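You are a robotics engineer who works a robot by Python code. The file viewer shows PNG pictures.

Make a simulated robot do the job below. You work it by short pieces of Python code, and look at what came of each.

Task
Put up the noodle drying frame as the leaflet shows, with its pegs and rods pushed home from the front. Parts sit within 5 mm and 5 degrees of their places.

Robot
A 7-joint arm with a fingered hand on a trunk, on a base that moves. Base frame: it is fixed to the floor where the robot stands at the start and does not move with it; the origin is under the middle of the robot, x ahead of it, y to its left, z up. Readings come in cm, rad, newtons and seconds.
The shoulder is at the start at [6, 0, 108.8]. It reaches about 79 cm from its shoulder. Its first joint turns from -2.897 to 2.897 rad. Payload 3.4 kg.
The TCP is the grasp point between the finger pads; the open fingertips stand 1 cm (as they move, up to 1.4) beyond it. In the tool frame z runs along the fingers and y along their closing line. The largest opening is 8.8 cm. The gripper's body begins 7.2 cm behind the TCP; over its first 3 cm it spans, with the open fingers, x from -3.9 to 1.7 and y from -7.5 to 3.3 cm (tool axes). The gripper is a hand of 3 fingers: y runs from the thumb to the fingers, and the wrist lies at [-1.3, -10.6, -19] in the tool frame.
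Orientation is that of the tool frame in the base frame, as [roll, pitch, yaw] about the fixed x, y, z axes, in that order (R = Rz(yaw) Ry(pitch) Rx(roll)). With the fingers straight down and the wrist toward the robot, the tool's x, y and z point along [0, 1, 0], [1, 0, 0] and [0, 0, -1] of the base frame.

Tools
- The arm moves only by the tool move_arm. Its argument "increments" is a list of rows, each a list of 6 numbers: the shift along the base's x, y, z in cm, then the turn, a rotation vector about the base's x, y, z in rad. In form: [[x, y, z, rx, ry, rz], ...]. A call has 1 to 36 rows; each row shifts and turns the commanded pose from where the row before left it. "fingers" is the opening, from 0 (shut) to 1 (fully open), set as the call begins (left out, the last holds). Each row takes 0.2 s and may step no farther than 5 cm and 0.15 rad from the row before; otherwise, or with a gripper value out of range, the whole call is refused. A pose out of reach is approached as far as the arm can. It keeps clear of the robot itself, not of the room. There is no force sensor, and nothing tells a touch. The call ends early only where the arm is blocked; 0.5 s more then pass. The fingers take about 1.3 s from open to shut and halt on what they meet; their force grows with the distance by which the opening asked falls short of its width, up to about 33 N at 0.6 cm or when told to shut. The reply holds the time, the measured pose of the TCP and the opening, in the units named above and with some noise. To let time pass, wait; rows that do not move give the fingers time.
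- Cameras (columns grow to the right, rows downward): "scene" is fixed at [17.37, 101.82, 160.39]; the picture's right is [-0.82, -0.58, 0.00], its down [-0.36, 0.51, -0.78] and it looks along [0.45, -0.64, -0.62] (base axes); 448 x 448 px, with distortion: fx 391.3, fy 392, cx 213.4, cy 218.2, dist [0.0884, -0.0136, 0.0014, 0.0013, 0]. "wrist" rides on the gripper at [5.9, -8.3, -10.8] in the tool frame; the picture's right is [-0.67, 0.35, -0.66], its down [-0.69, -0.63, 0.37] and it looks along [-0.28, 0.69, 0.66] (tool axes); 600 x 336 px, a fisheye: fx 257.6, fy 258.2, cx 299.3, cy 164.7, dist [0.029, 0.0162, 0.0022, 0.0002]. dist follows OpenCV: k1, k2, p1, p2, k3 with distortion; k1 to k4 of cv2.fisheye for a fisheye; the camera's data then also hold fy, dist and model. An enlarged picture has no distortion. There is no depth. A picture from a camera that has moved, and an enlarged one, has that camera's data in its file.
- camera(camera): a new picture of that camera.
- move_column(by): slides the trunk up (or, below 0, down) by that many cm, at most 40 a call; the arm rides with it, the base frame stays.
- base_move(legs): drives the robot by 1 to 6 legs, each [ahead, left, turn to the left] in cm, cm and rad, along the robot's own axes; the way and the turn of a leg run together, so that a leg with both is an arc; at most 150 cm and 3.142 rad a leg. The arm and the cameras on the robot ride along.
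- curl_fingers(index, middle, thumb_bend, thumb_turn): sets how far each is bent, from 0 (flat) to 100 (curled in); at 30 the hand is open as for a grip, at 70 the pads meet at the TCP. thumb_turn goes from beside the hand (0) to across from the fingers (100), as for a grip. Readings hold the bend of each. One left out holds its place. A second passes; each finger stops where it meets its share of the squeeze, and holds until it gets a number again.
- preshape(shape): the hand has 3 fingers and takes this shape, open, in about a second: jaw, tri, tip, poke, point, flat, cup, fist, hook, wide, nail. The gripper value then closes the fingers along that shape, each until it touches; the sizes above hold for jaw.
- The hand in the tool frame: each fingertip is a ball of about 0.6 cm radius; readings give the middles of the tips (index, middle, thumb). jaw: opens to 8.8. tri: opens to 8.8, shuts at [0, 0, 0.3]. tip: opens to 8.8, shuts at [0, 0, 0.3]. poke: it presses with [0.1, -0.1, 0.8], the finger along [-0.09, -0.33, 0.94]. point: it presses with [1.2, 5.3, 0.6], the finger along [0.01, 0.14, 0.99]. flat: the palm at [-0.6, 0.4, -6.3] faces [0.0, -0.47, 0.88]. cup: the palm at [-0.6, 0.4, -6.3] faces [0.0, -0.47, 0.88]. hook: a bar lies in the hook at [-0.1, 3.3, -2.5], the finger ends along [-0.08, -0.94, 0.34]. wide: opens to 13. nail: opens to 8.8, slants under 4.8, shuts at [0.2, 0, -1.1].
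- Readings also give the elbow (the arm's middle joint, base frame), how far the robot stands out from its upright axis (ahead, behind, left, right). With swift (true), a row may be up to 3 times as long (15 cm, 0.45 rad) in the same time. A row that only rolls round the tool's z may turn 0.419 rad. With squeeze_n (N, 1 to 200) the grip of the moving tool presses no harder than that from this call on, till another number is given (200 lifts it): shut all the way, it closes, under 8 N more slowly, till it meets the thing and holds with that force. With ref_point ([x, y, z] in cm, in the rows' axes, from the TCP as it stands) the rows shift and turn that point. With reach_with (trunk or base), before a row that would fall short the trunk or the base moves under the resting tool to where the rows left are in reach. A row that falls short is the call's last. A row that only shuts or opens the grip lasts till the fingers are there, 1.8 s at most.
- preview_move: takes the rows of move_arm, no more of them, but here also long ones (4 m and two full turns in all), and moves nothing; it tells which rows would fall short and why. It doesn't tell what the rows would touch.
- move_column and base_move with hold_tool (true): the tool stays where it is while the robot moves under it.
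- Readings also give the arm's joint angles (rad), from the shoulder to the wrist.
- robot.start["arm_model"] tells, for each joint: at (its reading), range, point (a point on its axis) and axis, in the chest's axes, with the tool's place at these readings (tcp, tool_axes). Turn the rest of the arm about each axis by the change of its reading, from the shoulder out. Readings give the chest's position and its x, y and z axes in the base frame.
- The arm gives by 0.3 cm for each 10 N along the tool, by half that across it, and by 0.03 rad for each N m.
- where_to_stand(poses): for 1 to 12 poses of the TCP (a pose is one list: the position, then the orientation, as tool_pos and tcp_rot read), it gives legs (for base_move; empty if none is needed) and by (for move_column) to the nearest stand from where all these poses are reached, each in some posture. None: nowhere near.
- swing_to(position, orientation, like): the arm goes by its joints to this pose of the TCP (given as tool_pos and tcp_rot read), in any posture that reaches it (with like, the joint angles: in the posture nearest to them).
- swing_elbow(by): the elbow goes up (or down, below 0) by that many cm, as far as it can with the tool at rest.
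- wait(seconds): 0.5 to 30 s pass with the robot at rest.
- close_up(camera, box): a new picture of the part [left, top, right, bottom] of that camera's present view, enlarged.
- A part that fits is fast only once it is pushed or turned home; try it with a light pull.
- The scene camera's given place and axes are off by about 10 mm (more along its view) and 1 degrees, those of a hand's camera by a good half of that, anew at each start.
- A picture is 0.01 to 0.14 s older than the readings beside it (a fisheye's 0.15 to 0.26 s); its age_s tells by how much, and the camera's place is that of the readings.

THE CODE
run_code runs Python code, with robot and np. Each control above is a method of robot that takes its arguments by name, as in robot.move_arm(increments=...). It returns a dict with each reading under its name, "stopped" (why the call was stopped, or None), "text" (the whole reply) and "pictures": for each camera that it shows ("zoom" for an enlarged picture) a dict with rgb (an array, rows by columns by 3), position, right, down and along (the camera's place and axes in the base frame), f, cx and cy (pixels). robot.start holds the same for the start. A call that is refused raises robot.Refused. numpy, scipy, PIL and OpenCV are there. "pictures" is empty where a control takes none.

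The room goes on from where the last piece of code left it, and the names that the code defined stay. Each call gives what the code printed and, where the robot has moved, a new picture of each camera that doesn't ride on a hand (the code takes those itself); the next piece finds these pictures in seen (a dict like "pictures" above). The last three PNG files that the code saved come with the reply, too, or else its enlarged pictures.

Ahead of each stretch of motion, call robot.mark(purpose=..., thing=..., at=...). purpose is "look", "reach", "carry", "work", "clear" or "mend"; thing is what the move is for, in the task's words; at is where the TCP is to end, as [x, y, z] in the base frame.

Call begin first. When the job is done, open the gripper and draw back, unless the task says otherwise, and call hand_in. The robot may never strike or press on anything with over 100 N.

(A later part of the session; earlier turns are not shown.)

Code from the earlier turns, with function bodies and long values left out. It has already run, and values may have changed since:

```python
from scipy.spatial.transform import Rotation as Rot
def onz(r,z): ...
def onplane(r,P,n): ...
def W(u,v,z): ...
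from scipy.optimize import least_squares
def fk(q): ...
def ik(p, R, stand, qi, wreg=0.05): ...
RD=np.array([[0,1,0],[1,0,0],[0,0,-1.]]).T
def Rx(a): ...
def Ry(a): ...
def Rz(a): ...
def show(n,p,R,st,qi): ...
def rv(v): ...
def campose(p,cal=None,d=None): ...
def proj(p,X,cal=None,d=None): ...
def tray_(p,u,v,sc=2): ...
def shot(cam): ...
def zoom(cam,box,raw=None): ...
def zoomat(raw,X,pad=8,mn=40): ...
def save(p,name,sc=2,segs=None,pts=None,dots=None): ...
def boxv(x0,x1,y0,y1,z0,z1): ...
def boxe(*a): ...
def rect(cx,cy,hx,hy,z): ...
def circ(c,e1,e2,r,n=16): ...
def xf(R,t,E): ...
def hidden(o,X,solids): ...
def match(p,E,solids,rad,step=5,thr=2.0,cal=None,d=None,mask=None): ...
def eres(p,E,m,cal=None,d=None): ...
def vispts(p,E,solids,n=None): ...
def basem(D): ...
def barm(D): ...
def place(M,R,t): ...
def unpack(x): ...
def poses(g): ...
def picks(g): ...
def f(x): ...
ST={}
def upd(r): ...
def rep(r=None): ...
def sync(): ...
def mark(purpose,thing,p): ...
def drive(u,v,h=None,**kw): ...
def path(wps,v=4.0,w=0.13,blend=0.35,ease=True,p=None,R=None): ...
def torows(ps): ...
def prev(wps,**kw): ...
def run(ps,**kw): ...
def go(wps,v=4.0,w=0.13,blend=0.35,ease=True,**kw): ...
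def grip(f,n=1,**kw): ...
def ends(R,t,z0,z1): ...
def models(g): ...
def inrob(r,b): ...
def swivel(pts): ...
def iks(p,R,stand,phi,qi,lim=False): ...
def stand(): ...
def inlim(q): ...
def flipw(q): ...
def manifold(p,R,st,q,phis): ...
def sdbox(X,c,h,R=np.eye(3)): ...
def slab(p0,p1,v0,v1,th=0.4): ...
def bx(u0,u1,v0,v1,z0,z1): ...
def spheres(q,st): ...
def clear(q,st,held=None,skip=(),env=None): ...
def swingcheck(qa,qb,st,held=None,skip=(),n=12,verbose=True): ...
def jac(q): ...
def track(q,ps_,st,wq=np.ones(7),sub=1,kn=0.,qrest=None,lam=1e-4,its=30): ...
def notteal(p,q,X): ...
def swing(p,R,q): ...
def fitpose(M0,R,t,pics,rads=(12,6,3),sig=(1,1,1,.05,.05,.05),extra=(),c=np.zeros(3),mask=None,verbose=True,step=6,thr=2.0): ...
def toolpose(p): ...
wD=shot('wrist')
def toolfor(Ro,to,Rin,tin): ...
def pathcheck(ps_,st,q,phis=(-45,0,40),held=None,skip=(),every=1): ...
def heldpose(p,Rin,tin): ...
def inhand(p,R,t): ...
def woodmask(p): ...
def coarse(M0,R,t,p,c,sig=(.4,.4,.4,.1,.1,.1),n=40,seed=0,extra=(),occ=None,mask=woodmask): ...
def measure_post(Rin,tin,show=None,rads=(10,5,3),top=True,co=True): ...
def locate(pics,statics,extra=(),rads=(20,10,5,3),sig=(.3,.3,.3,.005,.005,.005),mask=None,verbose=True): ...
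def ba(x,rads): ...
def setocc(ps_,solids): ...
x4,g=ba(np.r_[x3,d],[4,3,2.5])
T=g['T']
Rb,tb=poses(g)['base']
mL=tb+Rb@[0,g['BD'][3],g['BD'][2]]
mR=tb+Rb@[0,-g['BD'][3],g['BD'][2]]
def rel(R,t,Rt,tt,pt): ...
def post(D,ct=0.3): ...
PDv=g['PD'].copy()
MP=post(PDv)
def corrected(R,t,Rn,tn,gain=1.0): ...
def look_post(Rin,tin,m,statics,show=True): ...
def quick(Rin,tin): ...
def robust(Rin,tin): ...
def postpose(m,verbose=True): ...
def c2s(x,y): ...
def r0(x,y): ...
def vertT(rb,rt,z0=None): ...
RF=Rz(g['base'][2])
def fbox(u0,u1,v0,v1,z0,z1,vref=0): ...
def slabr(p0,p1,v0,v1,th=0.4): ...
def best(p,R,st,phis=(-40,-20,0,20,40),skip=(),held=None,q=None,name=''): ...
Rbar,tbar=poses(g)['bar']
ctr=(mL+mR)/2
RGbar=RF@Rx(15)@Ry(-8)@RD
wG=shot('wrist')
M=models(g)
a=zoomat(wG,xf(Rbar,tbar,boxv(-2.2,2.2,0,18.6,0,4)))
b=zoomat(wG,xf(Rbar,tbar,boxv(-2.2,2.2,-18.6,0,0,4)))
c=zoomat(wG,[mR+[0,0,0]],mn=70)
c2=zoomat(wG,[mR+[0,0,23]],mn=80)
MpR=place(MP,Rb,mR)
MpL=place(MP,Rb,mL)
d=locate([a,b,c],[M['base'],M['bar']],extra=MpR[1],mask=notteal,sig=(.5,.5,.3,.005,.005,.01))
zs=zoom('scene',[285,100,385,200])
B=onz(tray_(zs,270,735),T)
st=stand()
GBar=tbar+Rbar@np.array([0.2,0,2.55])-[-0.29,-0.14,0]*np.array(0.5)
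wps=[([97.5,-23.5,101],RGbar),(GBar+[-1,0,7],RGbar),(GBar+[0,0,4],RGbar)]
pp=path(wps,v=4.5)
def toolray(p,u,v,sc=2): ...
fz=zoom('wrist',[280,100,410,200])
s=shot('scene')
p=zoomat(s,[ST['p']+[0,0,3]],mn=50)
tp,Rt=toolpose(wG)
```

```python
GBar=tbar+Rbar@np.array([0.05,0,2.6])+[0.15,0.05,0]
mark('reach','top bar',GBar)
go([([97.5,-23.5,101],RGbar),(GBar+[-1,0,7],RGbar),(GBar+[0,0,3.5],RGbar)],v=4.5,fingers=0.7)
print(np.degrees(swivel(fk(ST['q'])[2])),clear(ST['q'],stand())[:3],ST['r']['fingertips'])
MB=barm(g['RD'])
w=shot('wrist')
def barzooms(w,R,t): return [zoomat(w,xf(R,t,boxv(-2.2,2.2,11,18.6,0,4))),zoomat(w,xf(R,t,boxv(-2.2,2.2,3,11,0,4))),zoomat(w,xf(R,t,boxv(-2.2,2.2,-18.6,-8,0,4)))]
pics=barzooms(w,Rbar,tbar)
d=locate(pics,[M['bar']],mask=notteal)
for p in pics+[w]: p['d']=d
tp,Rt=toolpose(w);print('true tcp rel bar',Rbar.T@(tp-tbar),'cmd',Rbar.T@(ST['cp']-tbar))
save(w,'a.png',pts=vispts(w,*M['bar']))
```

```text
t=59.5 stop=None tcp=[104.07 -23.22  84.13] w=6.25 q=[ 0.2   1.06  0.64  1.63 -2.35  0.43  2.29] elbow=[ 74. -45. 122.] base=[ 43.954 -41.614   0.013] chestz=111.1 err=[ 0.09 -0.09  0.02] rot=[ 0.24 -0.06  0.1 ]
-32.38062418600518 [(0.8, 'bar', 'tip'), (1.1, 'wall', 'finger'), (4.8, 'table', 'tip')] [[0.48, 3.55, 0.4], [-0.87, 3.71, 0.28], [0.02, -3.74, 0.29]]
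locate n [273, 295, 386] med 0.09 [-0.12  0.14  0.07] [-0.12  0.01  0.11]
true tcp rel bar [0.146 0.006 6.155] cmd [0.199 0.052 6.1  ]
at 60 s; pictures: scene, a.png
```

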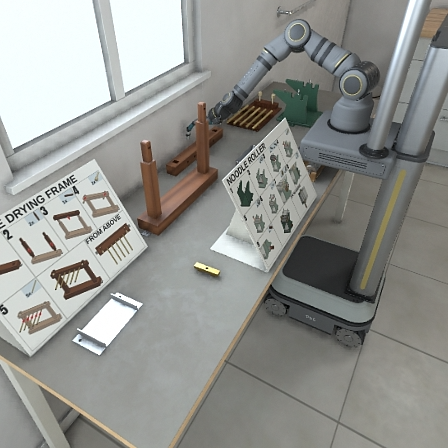

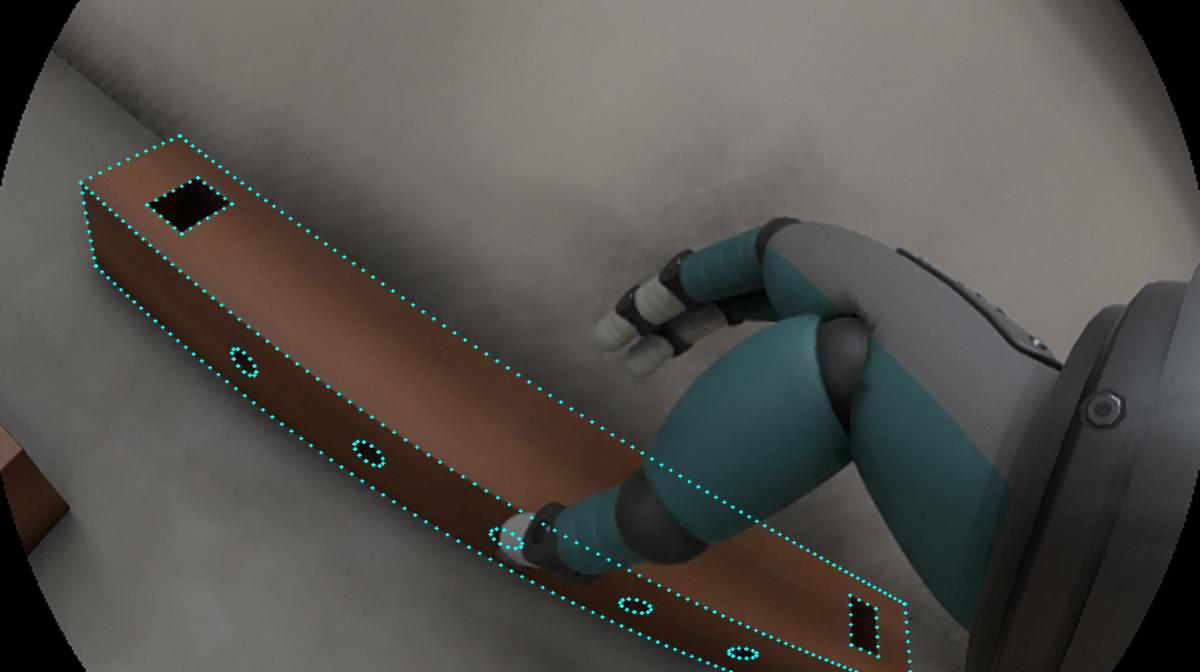

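```python
RGbar=RF@Rx(15)@Ry(-3)@RD
GBar=tbar+Rbar@np.array([0.15,0.45,3.0])
mark('reach','top bar',GBar)
go([(GBar,RGbar)],v=1.8)
r=grip(0.0,squeeze_n=22);print(r['fingertips'],r['bend'])
w=shot('wrist');w['d']=d
R,t=coarse(MB,Rbar,tbar,w,np.array([0,0,2.]),sig=(.3,.3,.2,.02,.02,.04),n=15)
pics=barzooms(w,R,t)
for p in pics: p['d']=d
R,t=fitpose(MB,R,t,pics,c=np.array([0,0,2.]),mask=notteal)
Rin,tin=inhand(w,R,t);print(tin+Rin@[0,0,2],Rin)
save(w,'a.png',pts=vispts(w,*place(MB,R,t)))
```

```text
t=60.6 stop=None tcp=[104.21 -22.73  81.07] w=6.25 q=[ 0.09  1.11  0.52  1.51 -2.17  0.32  2.19] elbow=[ 74. -42. 120.] base=[ 43.954 -41.614   0.013] chestz=111.1 err=[ 0.27 -0.    0.06] rot=[-0.05 -0.12  0.02]
t=62.3 stop=None tcp=[104.17 -22.73  81.04] w=3.71 q=[ 0.09  1.11  0.52  1.51 -2.17  0.32  2.19] elbow=[ 74. -42. 120.] base=[ 43.954 -41.614   0.013] chestz=111.1 err=[ 0.23 -0.    0.03] rot=[-0.16 -0.01 -0.29]
[[0.45, 2.28, 0.31], [-0.95, 2.43, 0.29], [0.0, -2.68, 0.28]] [54.0, 54.0, 55.0, 100.0]
coarse [np.float64(49.7), np.float64(49.7), np.float64(49.7), np.float64(49.7)] [-0.07  0.14 -0.03] [-0.   0.1  0.2]
fit n [323, 323, 369] med 0.07 shift [-0.04 -0.05  0.05] rot [-0.12  0.07 -0.02] sd [0.   0.01 0.  ]
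[-0.71  -0.36   0.821] [[ 0.006  0.966  0.257]
 [ 0.998 -0.02   0.052]
 [ 0.056  0.257 -0.965]]
at 62 s; pictures: scene, a.png
```

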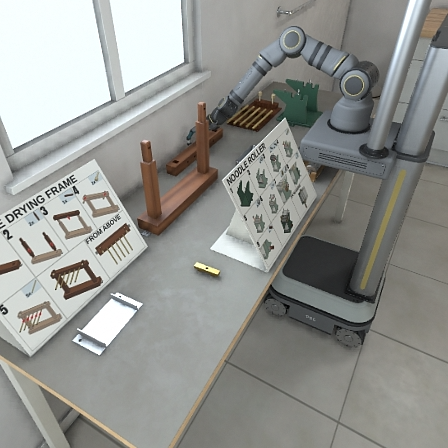

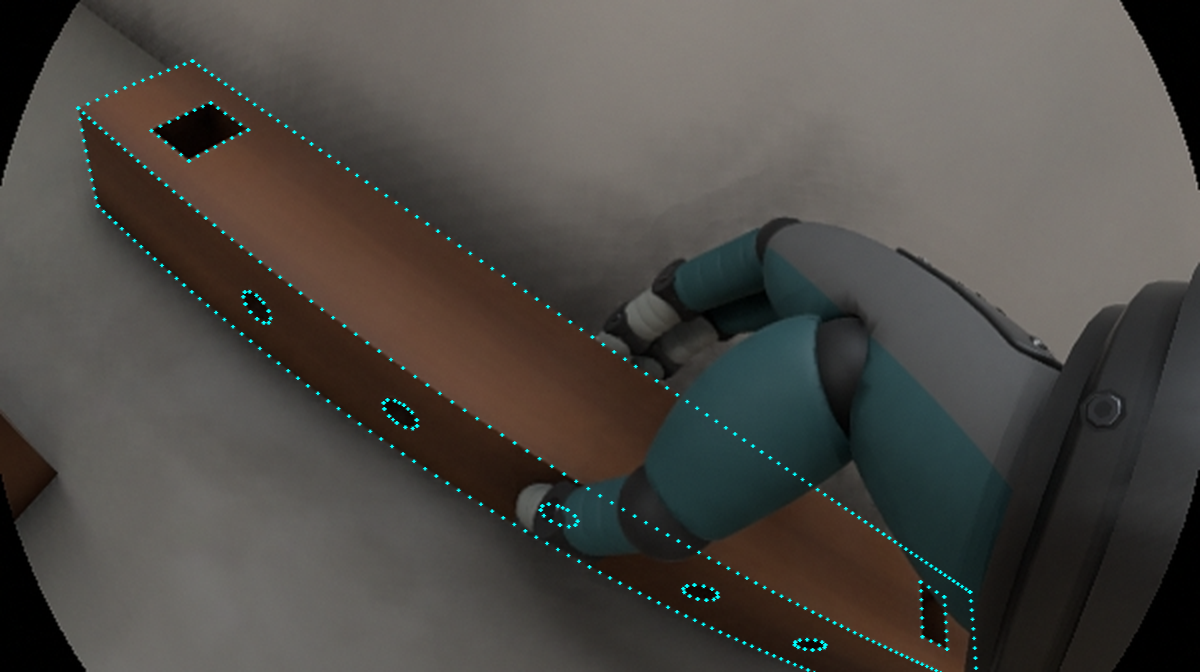

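```python
pe,Re=toolfor(Rb,ctr+[0,0,20+6.35+1.3],Rin,tin);print(pe)
mark('carry','top bar',pe-[0,0,7.6])
go([(ST['cp']+[-0.5,0,3],None),(ST['cp']+[-3.5,0,8],None)],v=3)
def barhand(Rin,tin,show='a.png'):
    w=shot('wrist');R,t=heldpose(w,Rin,tin)
    R,t=coarse(MB,R,t,w,np.array([0,0,2.]),sig=(.3,.3,.3,.05,.04,.05),n=20)
    pics=barzooms(w,R,t);R,t=fitpose(MB,R,t,pics,c=np.array([0,0,2.]),mask=notteal)
    if show: save(w,show,pts=vispts(w,*place(MB,R,t)))
    print('bar rot',np.degrees(Rot.from_matrix(Rb.T@R).as_rotvec()).round(2),ST['r']['fingertips'],ST['r']['grip_width'])
    return inhand(w,R,t)+(w,pics)
Rin,tin,w,pics=barhand(Rin,tin);print(tin+Rin@[0,0,2])
```

```text
[ 91.781   8.004 112.617]
t=63.8 stop=None tcp=[100.61 -22.76  88.68] w=3.41 q=[ 0.13  0.8   0.55  1.78 -2.    0.31  2.14] elbow=[ 70. -42. 127.] base=[ 43.954 -41.614   0.013] chestz=111.1 err=[ 0.17 -0.03 -0.33] rot=[-0.05 -0.18 -0.22]
coarse [np.float64(41.2), np.float64(41.2), np.float64(41.2), np.float64(41.2)] [ 0.03  0.11 -0.11] [ 3.1 -0.8  0.1]
fit n [213, 308, 482] med 0.11 shift [-0.02 -0.04  0.03] rot [ 0.04 -0.08  0.03] sd [0.   0.01 0.  ]
bar rot [ 3.18 -0.74  0.16] [[0.45, 2.28, 0.31], [-0.93, 2.43, 0.29], [-0.02, -2.83, 0.27]] 3.41
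[-0.665 -0.361  0.918]
at 64 s; pictures: scene, a.png
```

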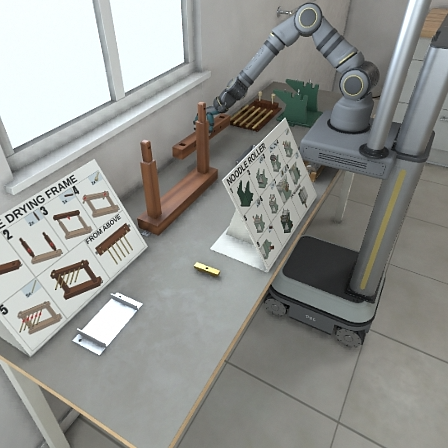

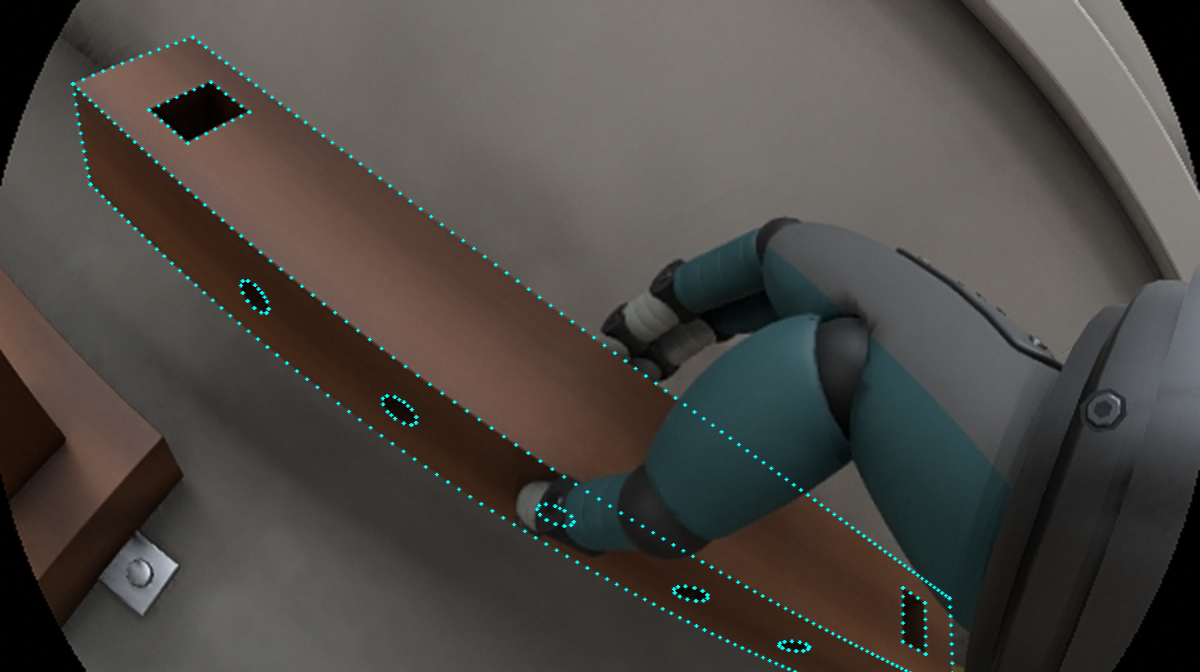

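```python
pe,Re=toolfor(Rx(0.8)@Rb,ctr+[0,0,20+6.35+1.8],Rin,tin);pe=pe+[0,0,0.2];print(pe)
HB=np.array([np.r_[tin+Rin@[0,s_,2],2.6] for s_ in np.linspace(-17,17,11)])
wps=[([99,-19,104],Re),([97.5,-7,114.5],Re),(pe+[0,0,1.2],Re),(pe,Re)]
pp=path(wps,v=4.2)
pathcheck(pp,stand(),ST['q'],phis=(-45,-10),held=HB,skip=('bar',))
prev(wps,v=4.2)
```

```text
[ 91.792   7.951 113.377]
0 [100. -22.  91.]  |-45 q567 [-1.9  0.6  1.8] (4.6, 'postR', 'held') |-10 q567 [-1.8  0.2  2.1] (4.6, 'postR', 'held')
1 [100. -21.  95.]  |-45 q567 [-1.8  0.7  1.7] (4.2, 'postR', 'held') |-10 q567 [-1.3  0.2  1.6] (4.2, 'postR', 'held')
2 [ 99. -20.  99.]  |-45 q567 [-1.6  0.7  1.6] (3.7, 'sill', 'finger') |-10 q567 [-1.   0.3  1.3] (3.7, 'sill', 'finger')
3 [ 99. -19. 103.]  |-45 q567 [-1.5  0.8  1.5] (3.4, 'postR', 'held') |-10 q567 [-0.8  0.4  1.2] (3.4, 'postR', 'held')
4 [ 99. -17. 106.]  |-45 q567 [-1.4  0.9  1.4] (3.1, 'postR', 'held') |-10 q567 [-0.7  0.5  1.1] (3.1, 'postR', 'held')
5 [ 98. -14. 109.]  |-45 q567 [-1.4  1.   1.4] (2.6, 'postR', 'held') |-10 q567 [-0.7  0.6  1.1] (2.6, 'postR', 'held')
6 [ 98. -11. 111.]  |-45 q567 [-1.3  1.   1.3] (2.6, 'postR', 'held') |-10 q567 [-0.6  0.7  1.1] (2.6, 'postR', 'held')
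7 [ 97.  -7. 113.]  |-45 q567 [-1.3  1.1  1.3] (3.1, 'postR', 'held') |-10 q567 [-0.6  0.8  1.1] (3.1, 'postR', 'held')
8 [ 96.  -4. 114.]  |-45 q567 [-1.3  1.2  1.3] (3.2, 'postR', 'held') |-10 q567 [-0.6  0.9  1.1] (3.2, 'postR', 'held')
9 [ 95.   0. 115.]  |-45 q567 [-1.3  1.2  1.3] (2.7, 'postR', 'held') |-10 q567 [-0.7  1.   1.2] (2.7, 'postR', 'held')
10 [ 93.   4. 115.]  |-45 q567 [-1.3  1.3  1.3] (2.5, 'postR', 'held') |-10 q567 [-0.7  1.1  1.2] (2.5, 'postR', 'held')
11 [ 92.   8. 115.]  |-45 q567 [-1.4  1.4  1.1] (2.3, 'postR', 'held') UNREACH |-10 q567 [-0.8  1.3  1.1] (2.3, 'postR', 'held') UNREACH
12 [ 92.   8. 113.]  |-45 q567 [-1.4  1.4  1.2] (1.2, 'postR', 'held') |-10 q567 [-0.8  1.3  1.1] (1.2, 'postR', 'held')
would fall short: row 12 (row 12: the arm is stretched; short by 0.8 cm and 0.0 rad; no clear posture reaches the last pose from here; it does with the base 10.0 cm ahead and 0.0 to the left; it does with the tool turned by [0.192, -0.175, -0.035] rad about the base axes; with reach_with the robot looks for a place from which the rows are in reach)
fingertips at the last pose, as now bent (base frame): [[92.9, 17.4, 113.2], [93.1, 16.0, 112.9], [87.9, 16.6, 112.9]]
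at 64 s; pictures: scene
```

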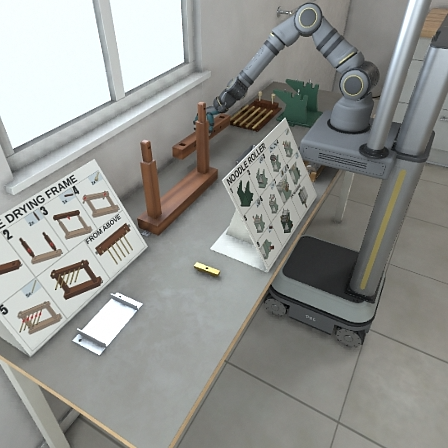

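```python
mark('carry','top bar',pe-[0,0,8.2])
drive(48.5,-40.0,0.0,hold_tool=True)
pp=path(wps,v=4.2)
pathcheck(pp[-4:],stand(),ST['q'],phis=(-45,-10),held=HB,skip=('bar',))
prev(wps,v=4.2)
zs=zoom('scene',[270,100,370,200]);save(zs,'c.png',1.5)
```

```text
t=65.5 stop=None tcp=[100.58 -22.67  88.78] w=3.43 q=[ 0.29  0.73  0.7   2.   -2.24  0.39  2.35] elbow=[ 73. -44. 129.] base=[ 48.564 -40.371  -0.008] chestz=111.2 err=[0. 0. 0.] rot=[0. 0. 0.]
0 [ 95.   0. 115.]  |-45 q567 [-1.3  1.2  1.5] (2.7, 'postR', 'held') |-10 q567 [-0.7  1.   1.3] (2.7, 'postR', 'held')
1 [ 93.   4. 115.]  |-45 q567 [-1.3  1.3  1.5] (2.5, 'postR', 'held') |-10 q567 [-0.7  1.   1.3] (2.5, 'postR', 'held')
2 [ 92.   8. 115.]  |-45 q567 [-1.4  1.3  1.5] (2.4, 'postR', 'held') |-10 q567 [-0.7  1.1  1.3] (2.4, 'postR', 'held')
3 [ 92.   8. 113.]  |-45 q567 [-1.4  1.3  1.5] (1.2, 'postR', 'held') |-10 q567 [-0.8  1.1  1.4] (1.2, 'postR', 'held')
every row is in reach
fingertips at the last pose, as now bent (base frame): [[92.9, 17.4, 113.3], [93.1, 16.0, 113.0], [87.8, 16.6, 112.9]]
at 65 s; pictures: scene, c.png
```

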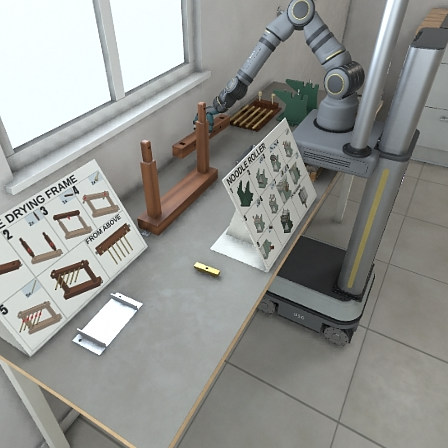

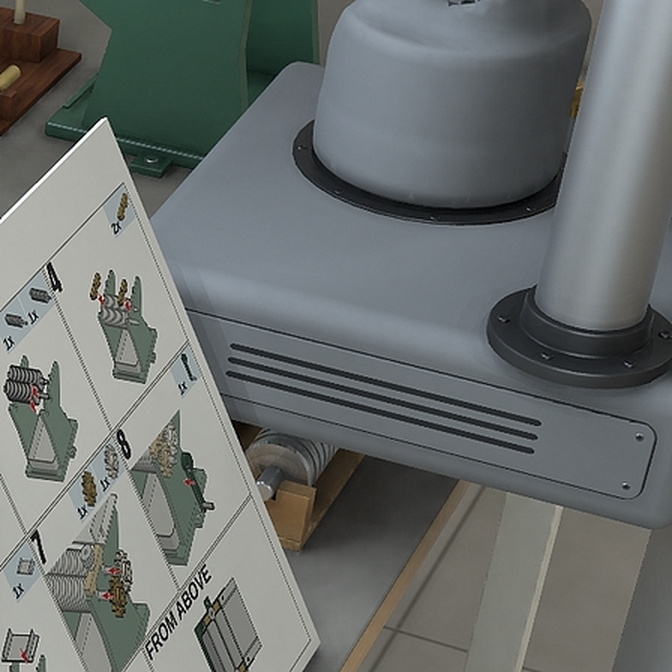

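```python
run(pp)
def look_bar(Rin,tin,show=True,rads=(12,6,3)):
    w=shot('wrist');s=shot('scene');R,t=heldpose(w,Rin,tin)
    R,t=coarse(MB,R,t,w,np.array([0,0,2.]),sig=(.2,.2,.2,.04,.03,.04),n=12)
    pics=barzooms(w,R,t);R,t=fitpose(MB,R,t,pics,c=np.array([0,0,2.]),mask=notteal)
    Rin,tin=inhand(w,R,t);Mb=place(MB,R,t)
    st_=[zoomat(w,[mL+[0,0,0]],mn=80),zoomat(w,xf(Rb,tb,boxv(-4,4,-19,5,0,4))),zoomat(w,[mL+[0,0,20]],mn=90)]
    d=locate(st_[:2],[M['base']],extra=Mb[1]+MpL[1]+MpR[1],mask=notteal)
    for p in st_+pics+[w]: p['d']=d
    R,t=heldpose(w,Rin,tin)
    sp=[zoomat(s,[mL+[0,0,26]],mn=55),zoomat(s,[mR+[0,0,26]],mn=50)]
    def tell(R,t):
        print('  L',(Rb.T@(t+R@[0,14.97,0]-mL)-[0,0,20]).round(2),'R',(Rb.T@(t+R@[0,-14.97,0]-mR)-[0,0,20]).round(2),'rot',np.degrees(Rot.from_matrix(Rb.T@R).as_rotvec()).round(2))
    tell(R,t)
    R2,t2=fitpose(MB,R,t,sp,c=np.array([0,0,2.]),rads=(10,5,3),sig=(.15,.15,.15,.01,.01,.01));tell(R2,t2)
    Mb=place(MB,R,t);E=np.r_[Mb[0],MpL[0],MpR[0]];S=Mb[1]+MpL[1]+MpR[1]
    if show:
        save(w,'a.png',pts=vispts(w,np.r_[E,M['base'][0]],S+M['base'][1]));save(sp[0],'b.png',pts=vispts(sp[0],E,S));save(sp[1],'c.png',pts=vispts(sp[1],E,S))
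    return R,t,Rin,tin,w,sp,st_
R,t,Rin,tin,w,sp,st_=look_bar(Rin,tin)
```

```text
t=68.7 stop=None tcp=[ 91.65   7.97 113.09] w=3.33 q=[-0.64  0.8   0.84  0.94 -1.21  1.26  1.49] elbow=[ 69. -26. 128.] base=[ 48.553 -40.38   -0.008] chestz=111.1 err=[-0.15  0.02 -0.29] rot=[-0.22 -0.07 -0.16]
coarse [np.float64(61.6), np.float64(61.6), np.float64(61.6), np.float64(61.6)] [ 0.04  0.11 -0.07] [ 2.3  0.  -1.1]
fit n [178, 230, 521] med 0.09 shift [-0.02 -0.05  0.04] rot [ 0.11 -0.19  0.06] sd [0.   0.01 0.01]
locate n [195, 264] med 0.13 [-0.31 -0.1   0.38] [-0.04 -0.18 -0.04]
  L [-0.09 -0.05  9.21] R [-0.8  -0.02  7.69] rot [ 2.92 -0.36 -1.38]
fit n [203, 289] med 0.04 shift [ 0.04  0.18 -0.36] rot [-0.08 -0.11  0.91] sd [0.08 0.11 0.06]
  L [-0.29  0.12  8.83] R [-0.53  0.15  7.34] rot [ 2.84 -0.45 -0.47]
at 69 s; pictures: scene, a.png, b.png, c.png
```

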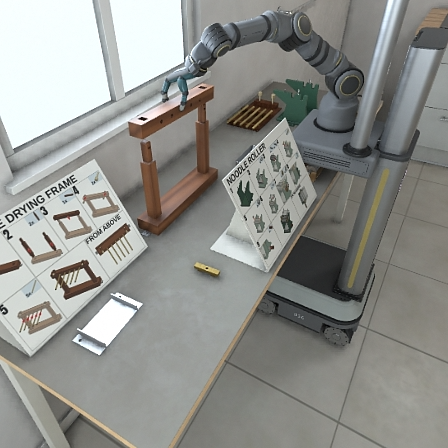

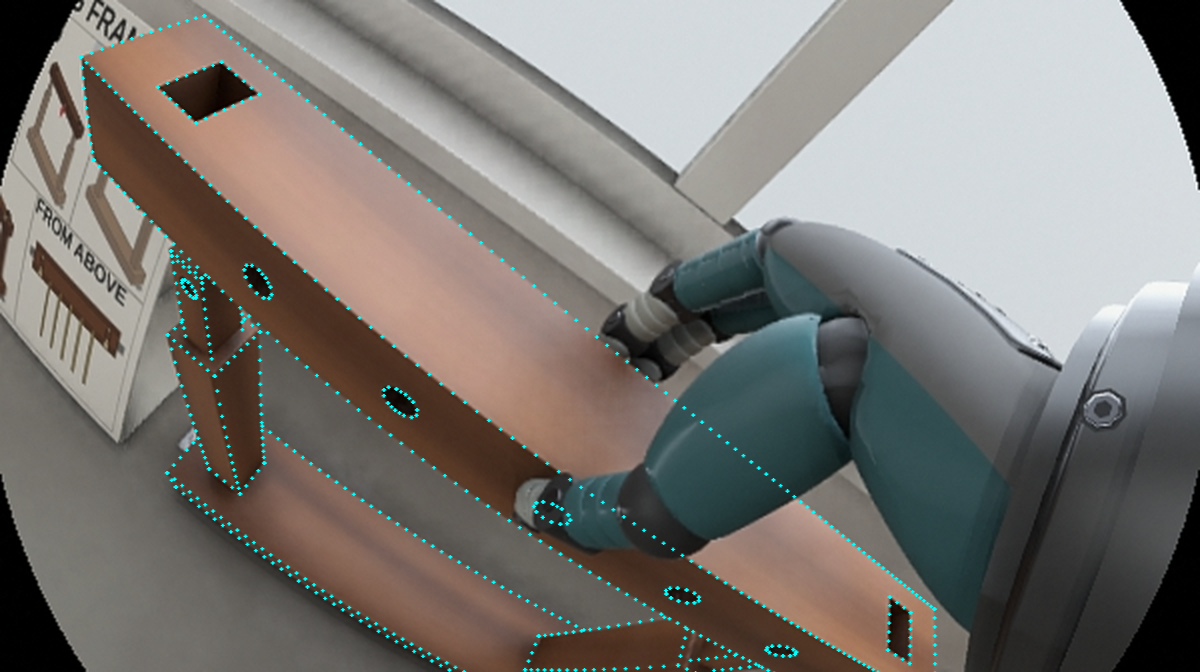

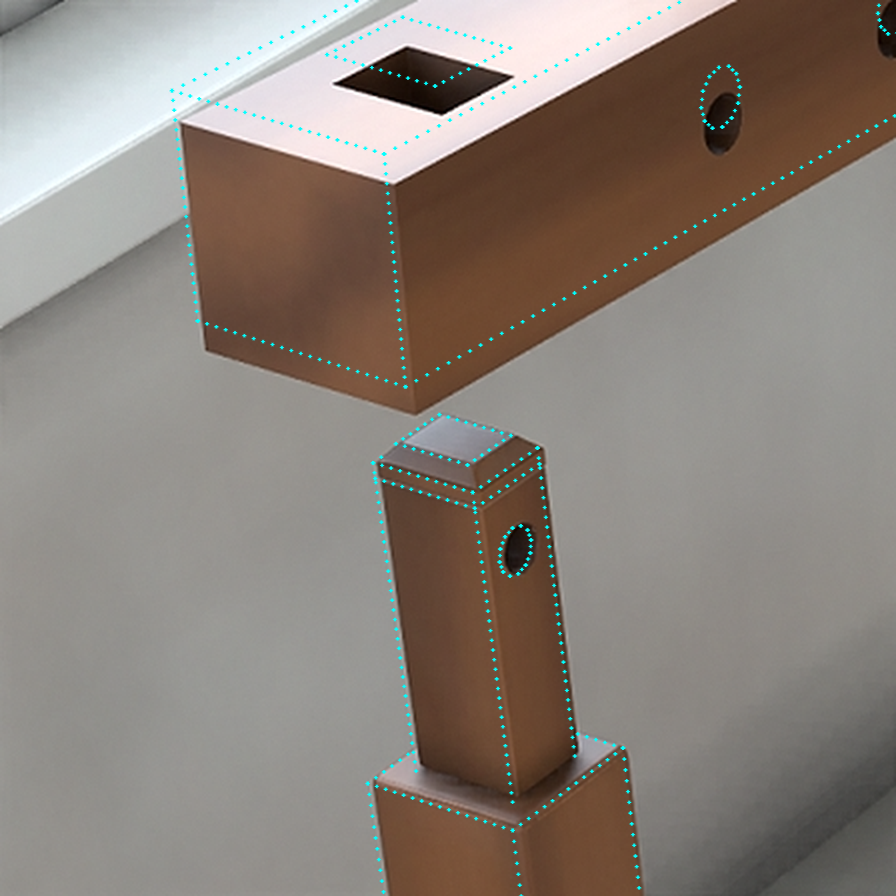

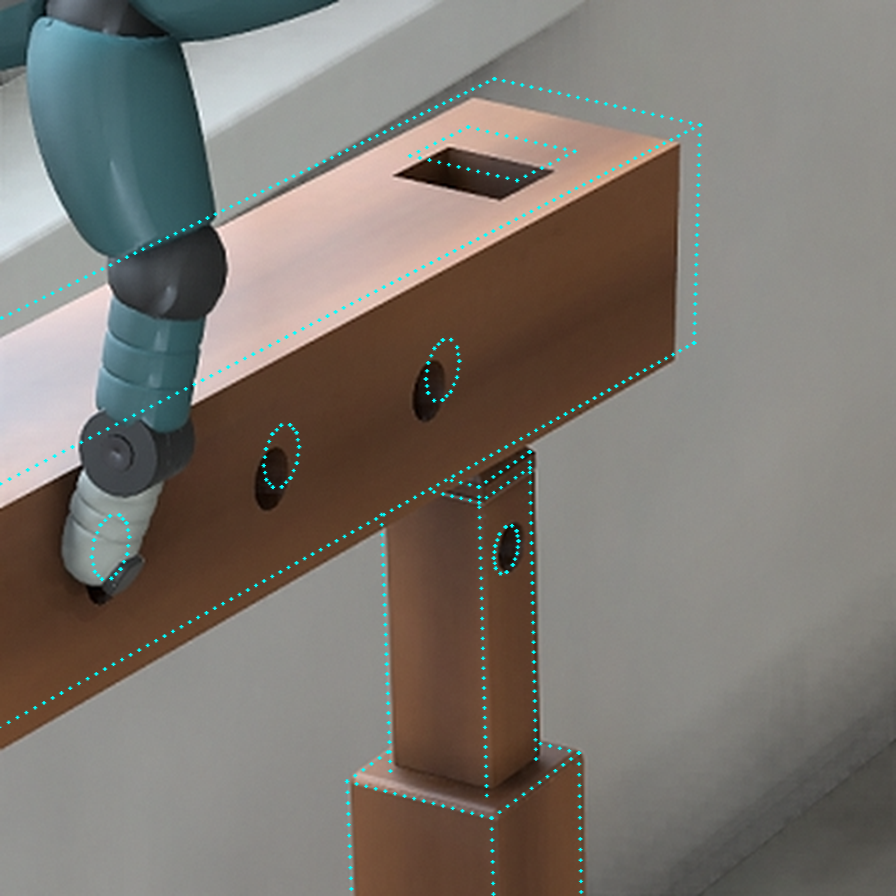

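```python
upd(robot.wait(seconds=0.5));rep()
R,t,Rin,tin,w,sp,st_=look_bar(Rin,tin)
```

```text
t=69.2 stop=None tcp=[ 91.65   7.95 113.09] w=3.33 q=[-0.64  0.8   0.84  0.94 -1.21  1.26  1.49] elbow=[ 69. -26. 128.] base=[ 48.553 -40.38   -0.008] chestz=111.1 err=[-0.14  0.   -0.29] rot=[-0.22 -0.07 -0.16]
coarse [np.float64(60.8), np.float64(60.8), np.float64(60.8), np.float64(60.8)] [ 0.03  0.01 -0.04] [-0.1  0.1  0.8]
fit n [179, 229, 535] med 0.09 shift [-0.02 -0.05  0.03] rot [ 0.1  -0.16  0.06] sd [0.   0.01 0.01]
locate n [194, 264] med 0.14 [-0.31 -0.1   0.36] [ 0.   -0.23 -0.01]
  L [-0.29 -0.08  9.18] R [-0.52 -0.06  7.66] rot [ 2.91 -0.49 -0.47]
fit n [203, 288] med 0.03 shift [ 0.03  0.18 -0.33] rot [-0.03  0.    0.02] sd [0.08 0.11 0.06]
  L [-0.27  0.1   8.84] R [-0.49  0.12  7.33] rot [ 2.88 -0.49 -0.44]
at 69 s; pictures: scene, a.png, b.png, c.png
```

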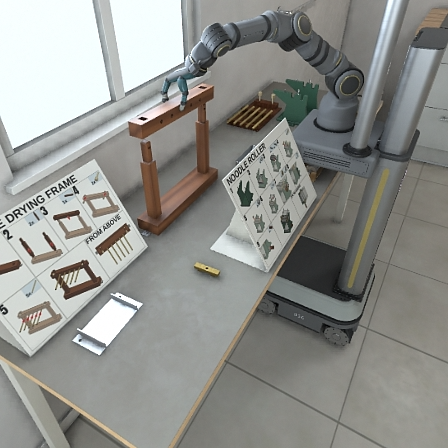

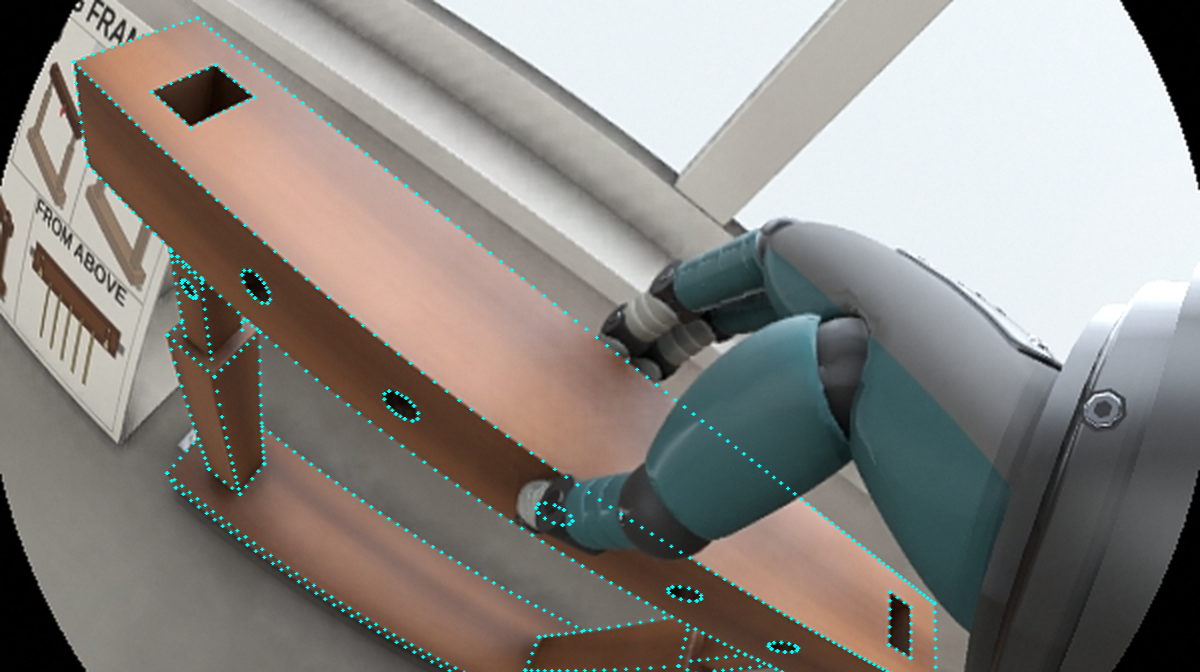

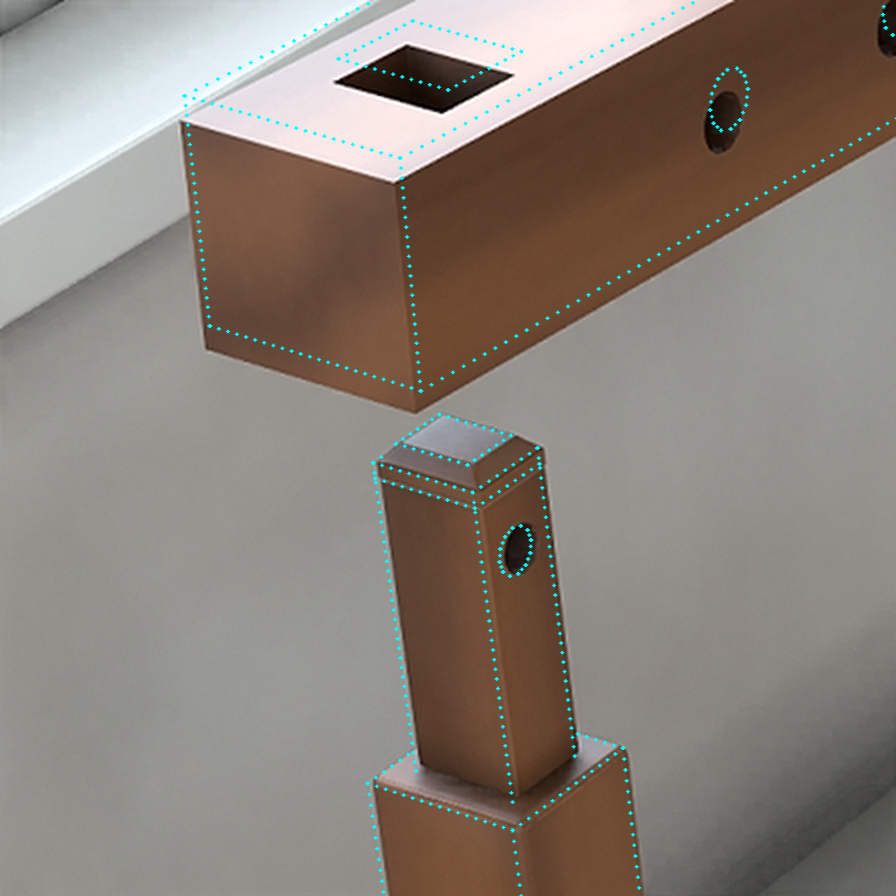

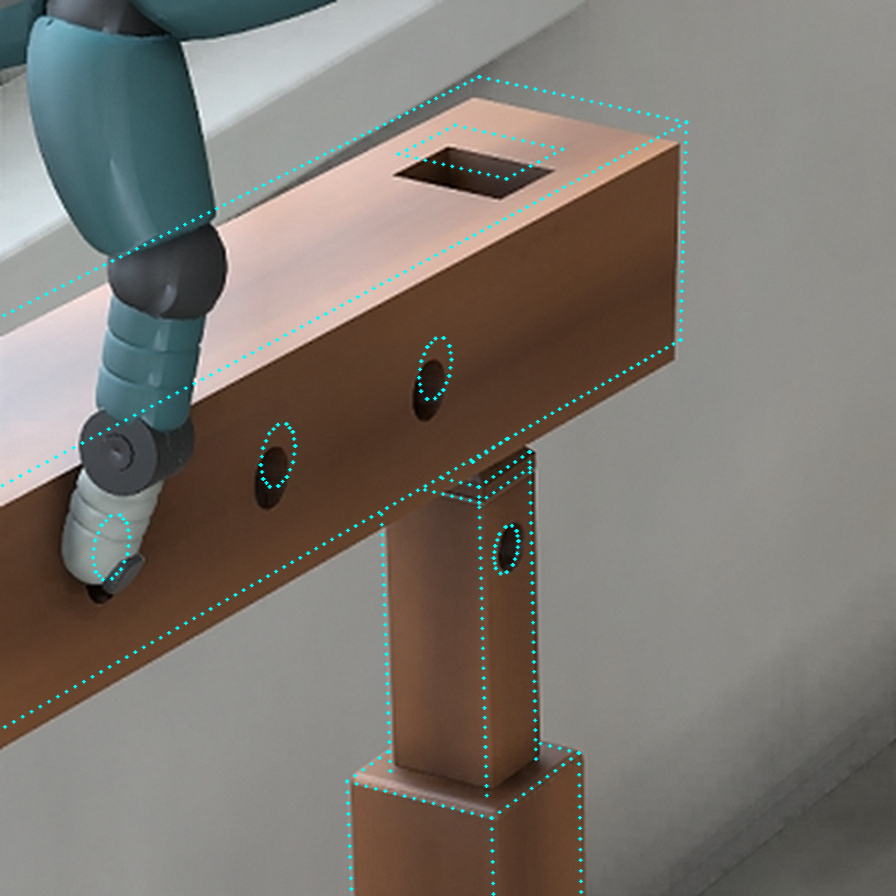

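```python
lib7='''
def joint(objs,wp,sp,d0=None,dsig=(.25,.25,.25,.005,.005,.005),rads=(10,5,3),mask=notteal,extra=(),verbose=True,wt=0.5):
    """objs: list of dict(M,R,t,c,sig or None). wp share one pose correction."""
    free=[o for o in objs if o.get('sig') is not None];x=np.zeros(6+6*len(free));x[:6]=0 if d0 is None else d0
    sig=np.concatenate([dsig]+[o['sig'] for o in free])
    def pose(o,x):
        if o.get('sig') is None: return o['R'],o['t']
        k=6+6*[id(a) for a in free].index(id(o));Rn=rv(x[k+3:k+6])@o['R'];return Rn,o['R']@o['c']+o['t']+x[k:k+3]-Rn@o['c']
    def edges(x): return np.concatenate([xf(*pose(o,x),o['M'][0]) for o in objs])
    pics=[(p,1) for p in wp]+[(p,0) for p in sp]
    for rad in rads:
        S=sum([place(o['M'],*pose(o,x))[1] for o in objs],[])+list(extra);E=edges(x);k=max(1,rad/4)
        ms=[match(p,E,S,rad*max(1,p['f']/1200),step=6,d=x[:6] if iw else None,mask=mask) for p,iw in pics]
        def f(x):
            E=edges(x);r=np.concatenate([eres(p,E,m,None,x[:6] if iw else None)/max(1,p['f']/1200) for (p,iw),m in zip(pics,ms)])
            return np.r_[np.sign(r)*np.sqrt(np.log1p(r*r/k/k))*wt,x/sig]
        s=least_squares(f,x,x_scale=sig,max_nfev=25);x=s.x
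    for p in wp: p['d']=x[:6]
    if verbose: print('joint n',[len(m[0]) for m in ms],'med %.2f'%(np.median(abs(s.fun))/wt),'d',x[:3].round(2),np.degrees(x[3:6]).round(2))
    return [pose(o,x) for o in objs],x[:6]
'''
open('lib7.py','w').write(lib7);exec(lib7)
MBASE=basem(g['BD']);PSIG=(.03,.03,.03,.008,.008,.005)
def look_bar2(Rin,tin,show=True,d0=None):
    w=shot('wrist');s=shot('scene');w['d']=np.zeros(6) if d0 is None else d0;R,t=heldpose(w,Rin,tin)
    R,t=coarse(MB,R,t,w,np.array([0,0,2.]),sig=(.2,.2,.2,.04,.03,.04),n=12)
    pics=barzooms(w,R,t)
    for p in pics: p['d']=w['d']
    R,t=fitpose(MB,R,t,pics,c=np.array([0,0,2.]),mask=notteal,verbose=False)
    wp=pics+[zoomat(w,[mL+[0,0,0]],mn=80),zoomat(w,xf(Rb,tb,boxv(-4,4,-19,5,0,4))),zoomat(w,[mL+[0,0,21]],mn=80),zoomat(w,[mR+[0,0,20]],mn=90)]
    sp=[zoomat(s,[mL+[0,0,25]],mn=55),zoomat(s,[mR+[0,0,25]],mn=50),zoomat(s,[mL+[0,0,4]],mn=55),zoomat(s,[mR+[0,0,4]],mn=50)]
    objs=[dict(M=MB,R=R,t=t,c=np.array([0,0,2.]),sig=(.5,.5,.5,.03,.03,.03)),dict(M=MP,R=Rb,t=mL,c=np.zeros(3),sig=PSIG),dict(M=MP,R=Rb,t=mR,c=np.zeros(3),sig=PSIG),dict(M=MBASE,R=Rb,t=tb)]
    P_,d=joint(objs,wp,sp,d0=w['d'],rads=(14,8,5,3));w['d']=d;R,t=P_[0]
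    tops=[P_[i][1]+P_[i][0]@[0,0,PDv[1]+6.35] for i in (1,2)]
    print('  tops',[(Rb.T@(a-b)).round(2) for a,b in zip(tops,(mL,mR))])
    print('  bar bottom rel tops: L',(Rb.T@(t+R@[0,14.97,0]-tops[0])).round(2),'R',(Rb.T@(t+R@[0,-14.97,0]-tops[1])).round(2),'rot',np.degrees(Rot.from_matrix(Rb.T@R).as_rotvec()).round(2))
    Ms=[place(o['M'],*q) for o,q in zip(objs,P_)];E=np.concatenate([m[0] for m in Ms]);S=sum([m[1] for m in Ms],[])
    if show:
        save(wp[5],'a.png',1.3,pts=vispts(wp[5],E,S));save(sp[0],'b.png',1.7,pts=vispts(sp[0],E,S));save(sp[1],'c.png',1.7,pts=vispts(sp[1],E,S))
    return (R,t)+inhand(w,R,t)+(w,tops,P_)
R,t,Rin,tin,w,tops,P_=look_bar2(Rin,tin,d0=np.array([-.25,0,0.1,0,0,0]))
```

```text
coarse [np.float64(58.8), np.float64(58.8), np.float64(58.8), np.float64(58.8)] [ 0.01  0.05 -0.02] [-0.1  0.1 -0.1]
joint n [215, 412, 609, 438, 534, 485, 478, 375, 452, 372, 310] med 0.20 d [-0.23  0.01 -0.  ] [ 0.02 -0.19  0.01]
  tops [array([-0.12,  0.01, 26.28]), array([-0.06, -0.17, 26.25])]
  bar bottom rel tops: L [-0.1   0.02  2.54] R [-0.39  0.23  1.04] rot [ 2.93 -0.45 -0.45]
at 69 s; pictures: a.png, b.png, c.png
```

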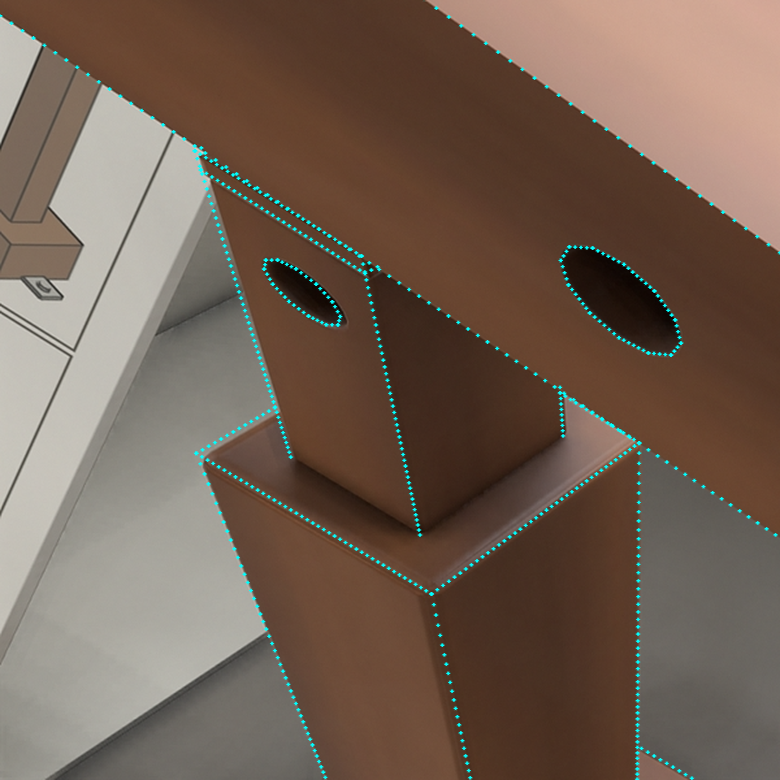

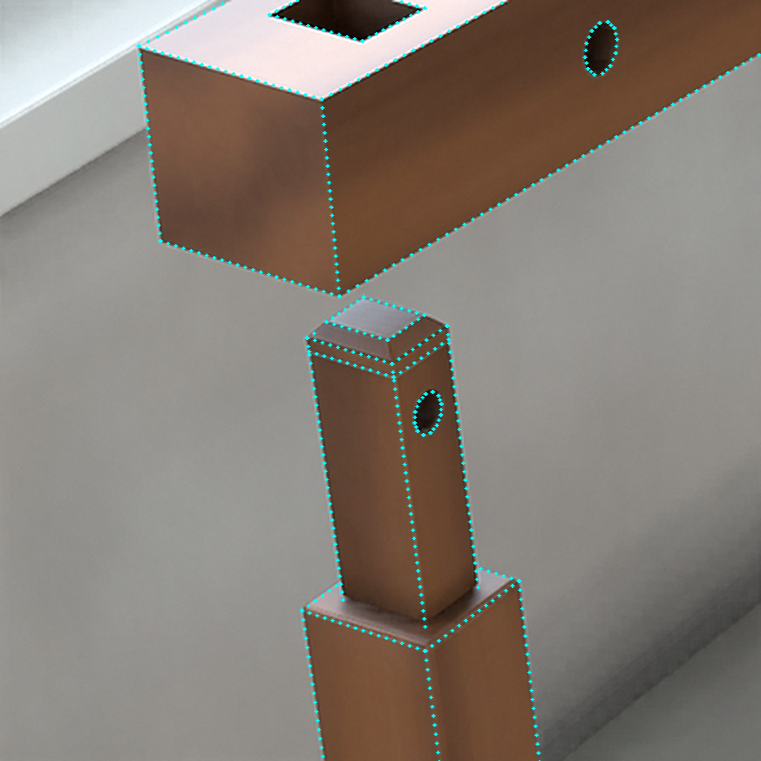

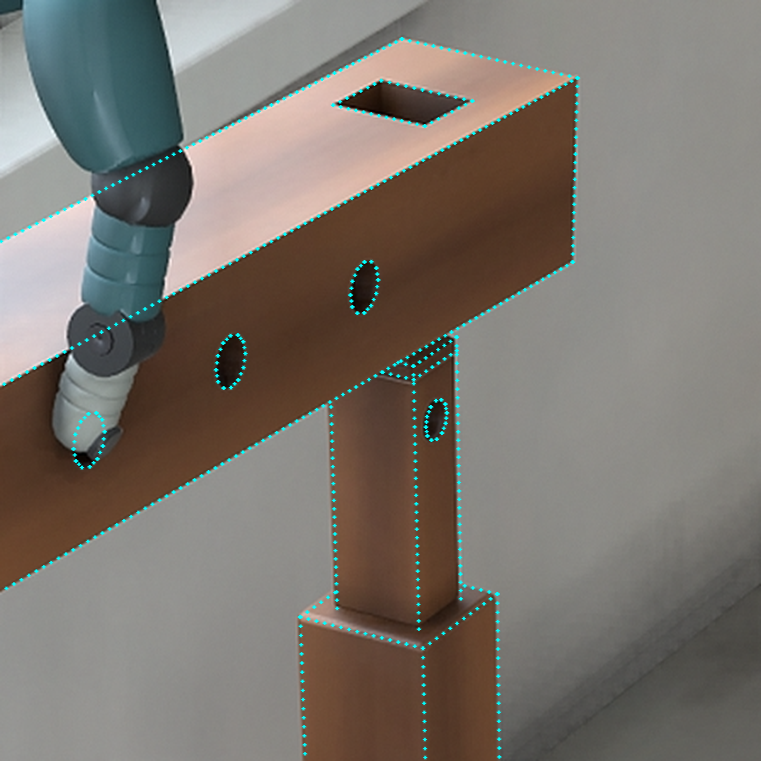

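```python
mid=(tops[0]+tops[1])/2
Rn=Rb@Rz(0.1)@Rx(0.7)
p1,R1=corrected(R,t,Rn,mid+[0,0,0.5])
go([(p1,R1)],v=0.5,w=0.015)
upd(robot.wait(seconds=0.5))
R,t,Rin,tin,w,tops,P_=look_bar2(Rin,tin,d0=np.array([-.2,0,0.1,0,0,0]))
```

```text
t=70.6 stop=None tcp=[ 91.95   8.01 112.01] w=3.33 q=[-0.67  0.85  0.82  0.89 -1.21  1.28  1.44] elbow=[ 69. -25. 127.] base=[ 48.553 -40.38   -0.008] chestz=111.1 err=[-0.11  0.06 -0.06] rot=[-0.16  0.06 -0.26]
coarse [np.float64(64.0), np.float64(64.0), np.float64(64.0), np.float64(64.0)] [ 0.01  0.04 -0.03] [ 0.1  0.2 -0. ]
joint n [209, 370, 642, 448, 544, 414, 516, 390, 440, 371, 311] med 0.24 d [-0.22  0.08 -0.08] [-0.18 -0.26  0.1 ]
  tops [array([-0.16,  0.08, 26.28]), array([-0.12, -0.03, 26.27])]
  bar bottom rel tops: L [ 0.23 -0.    0.85] R [0.25 0.1  0.41] rot [0.85 0.   0.11]
at 71 s; pictures: scene, a.png, b.png, c.png
```

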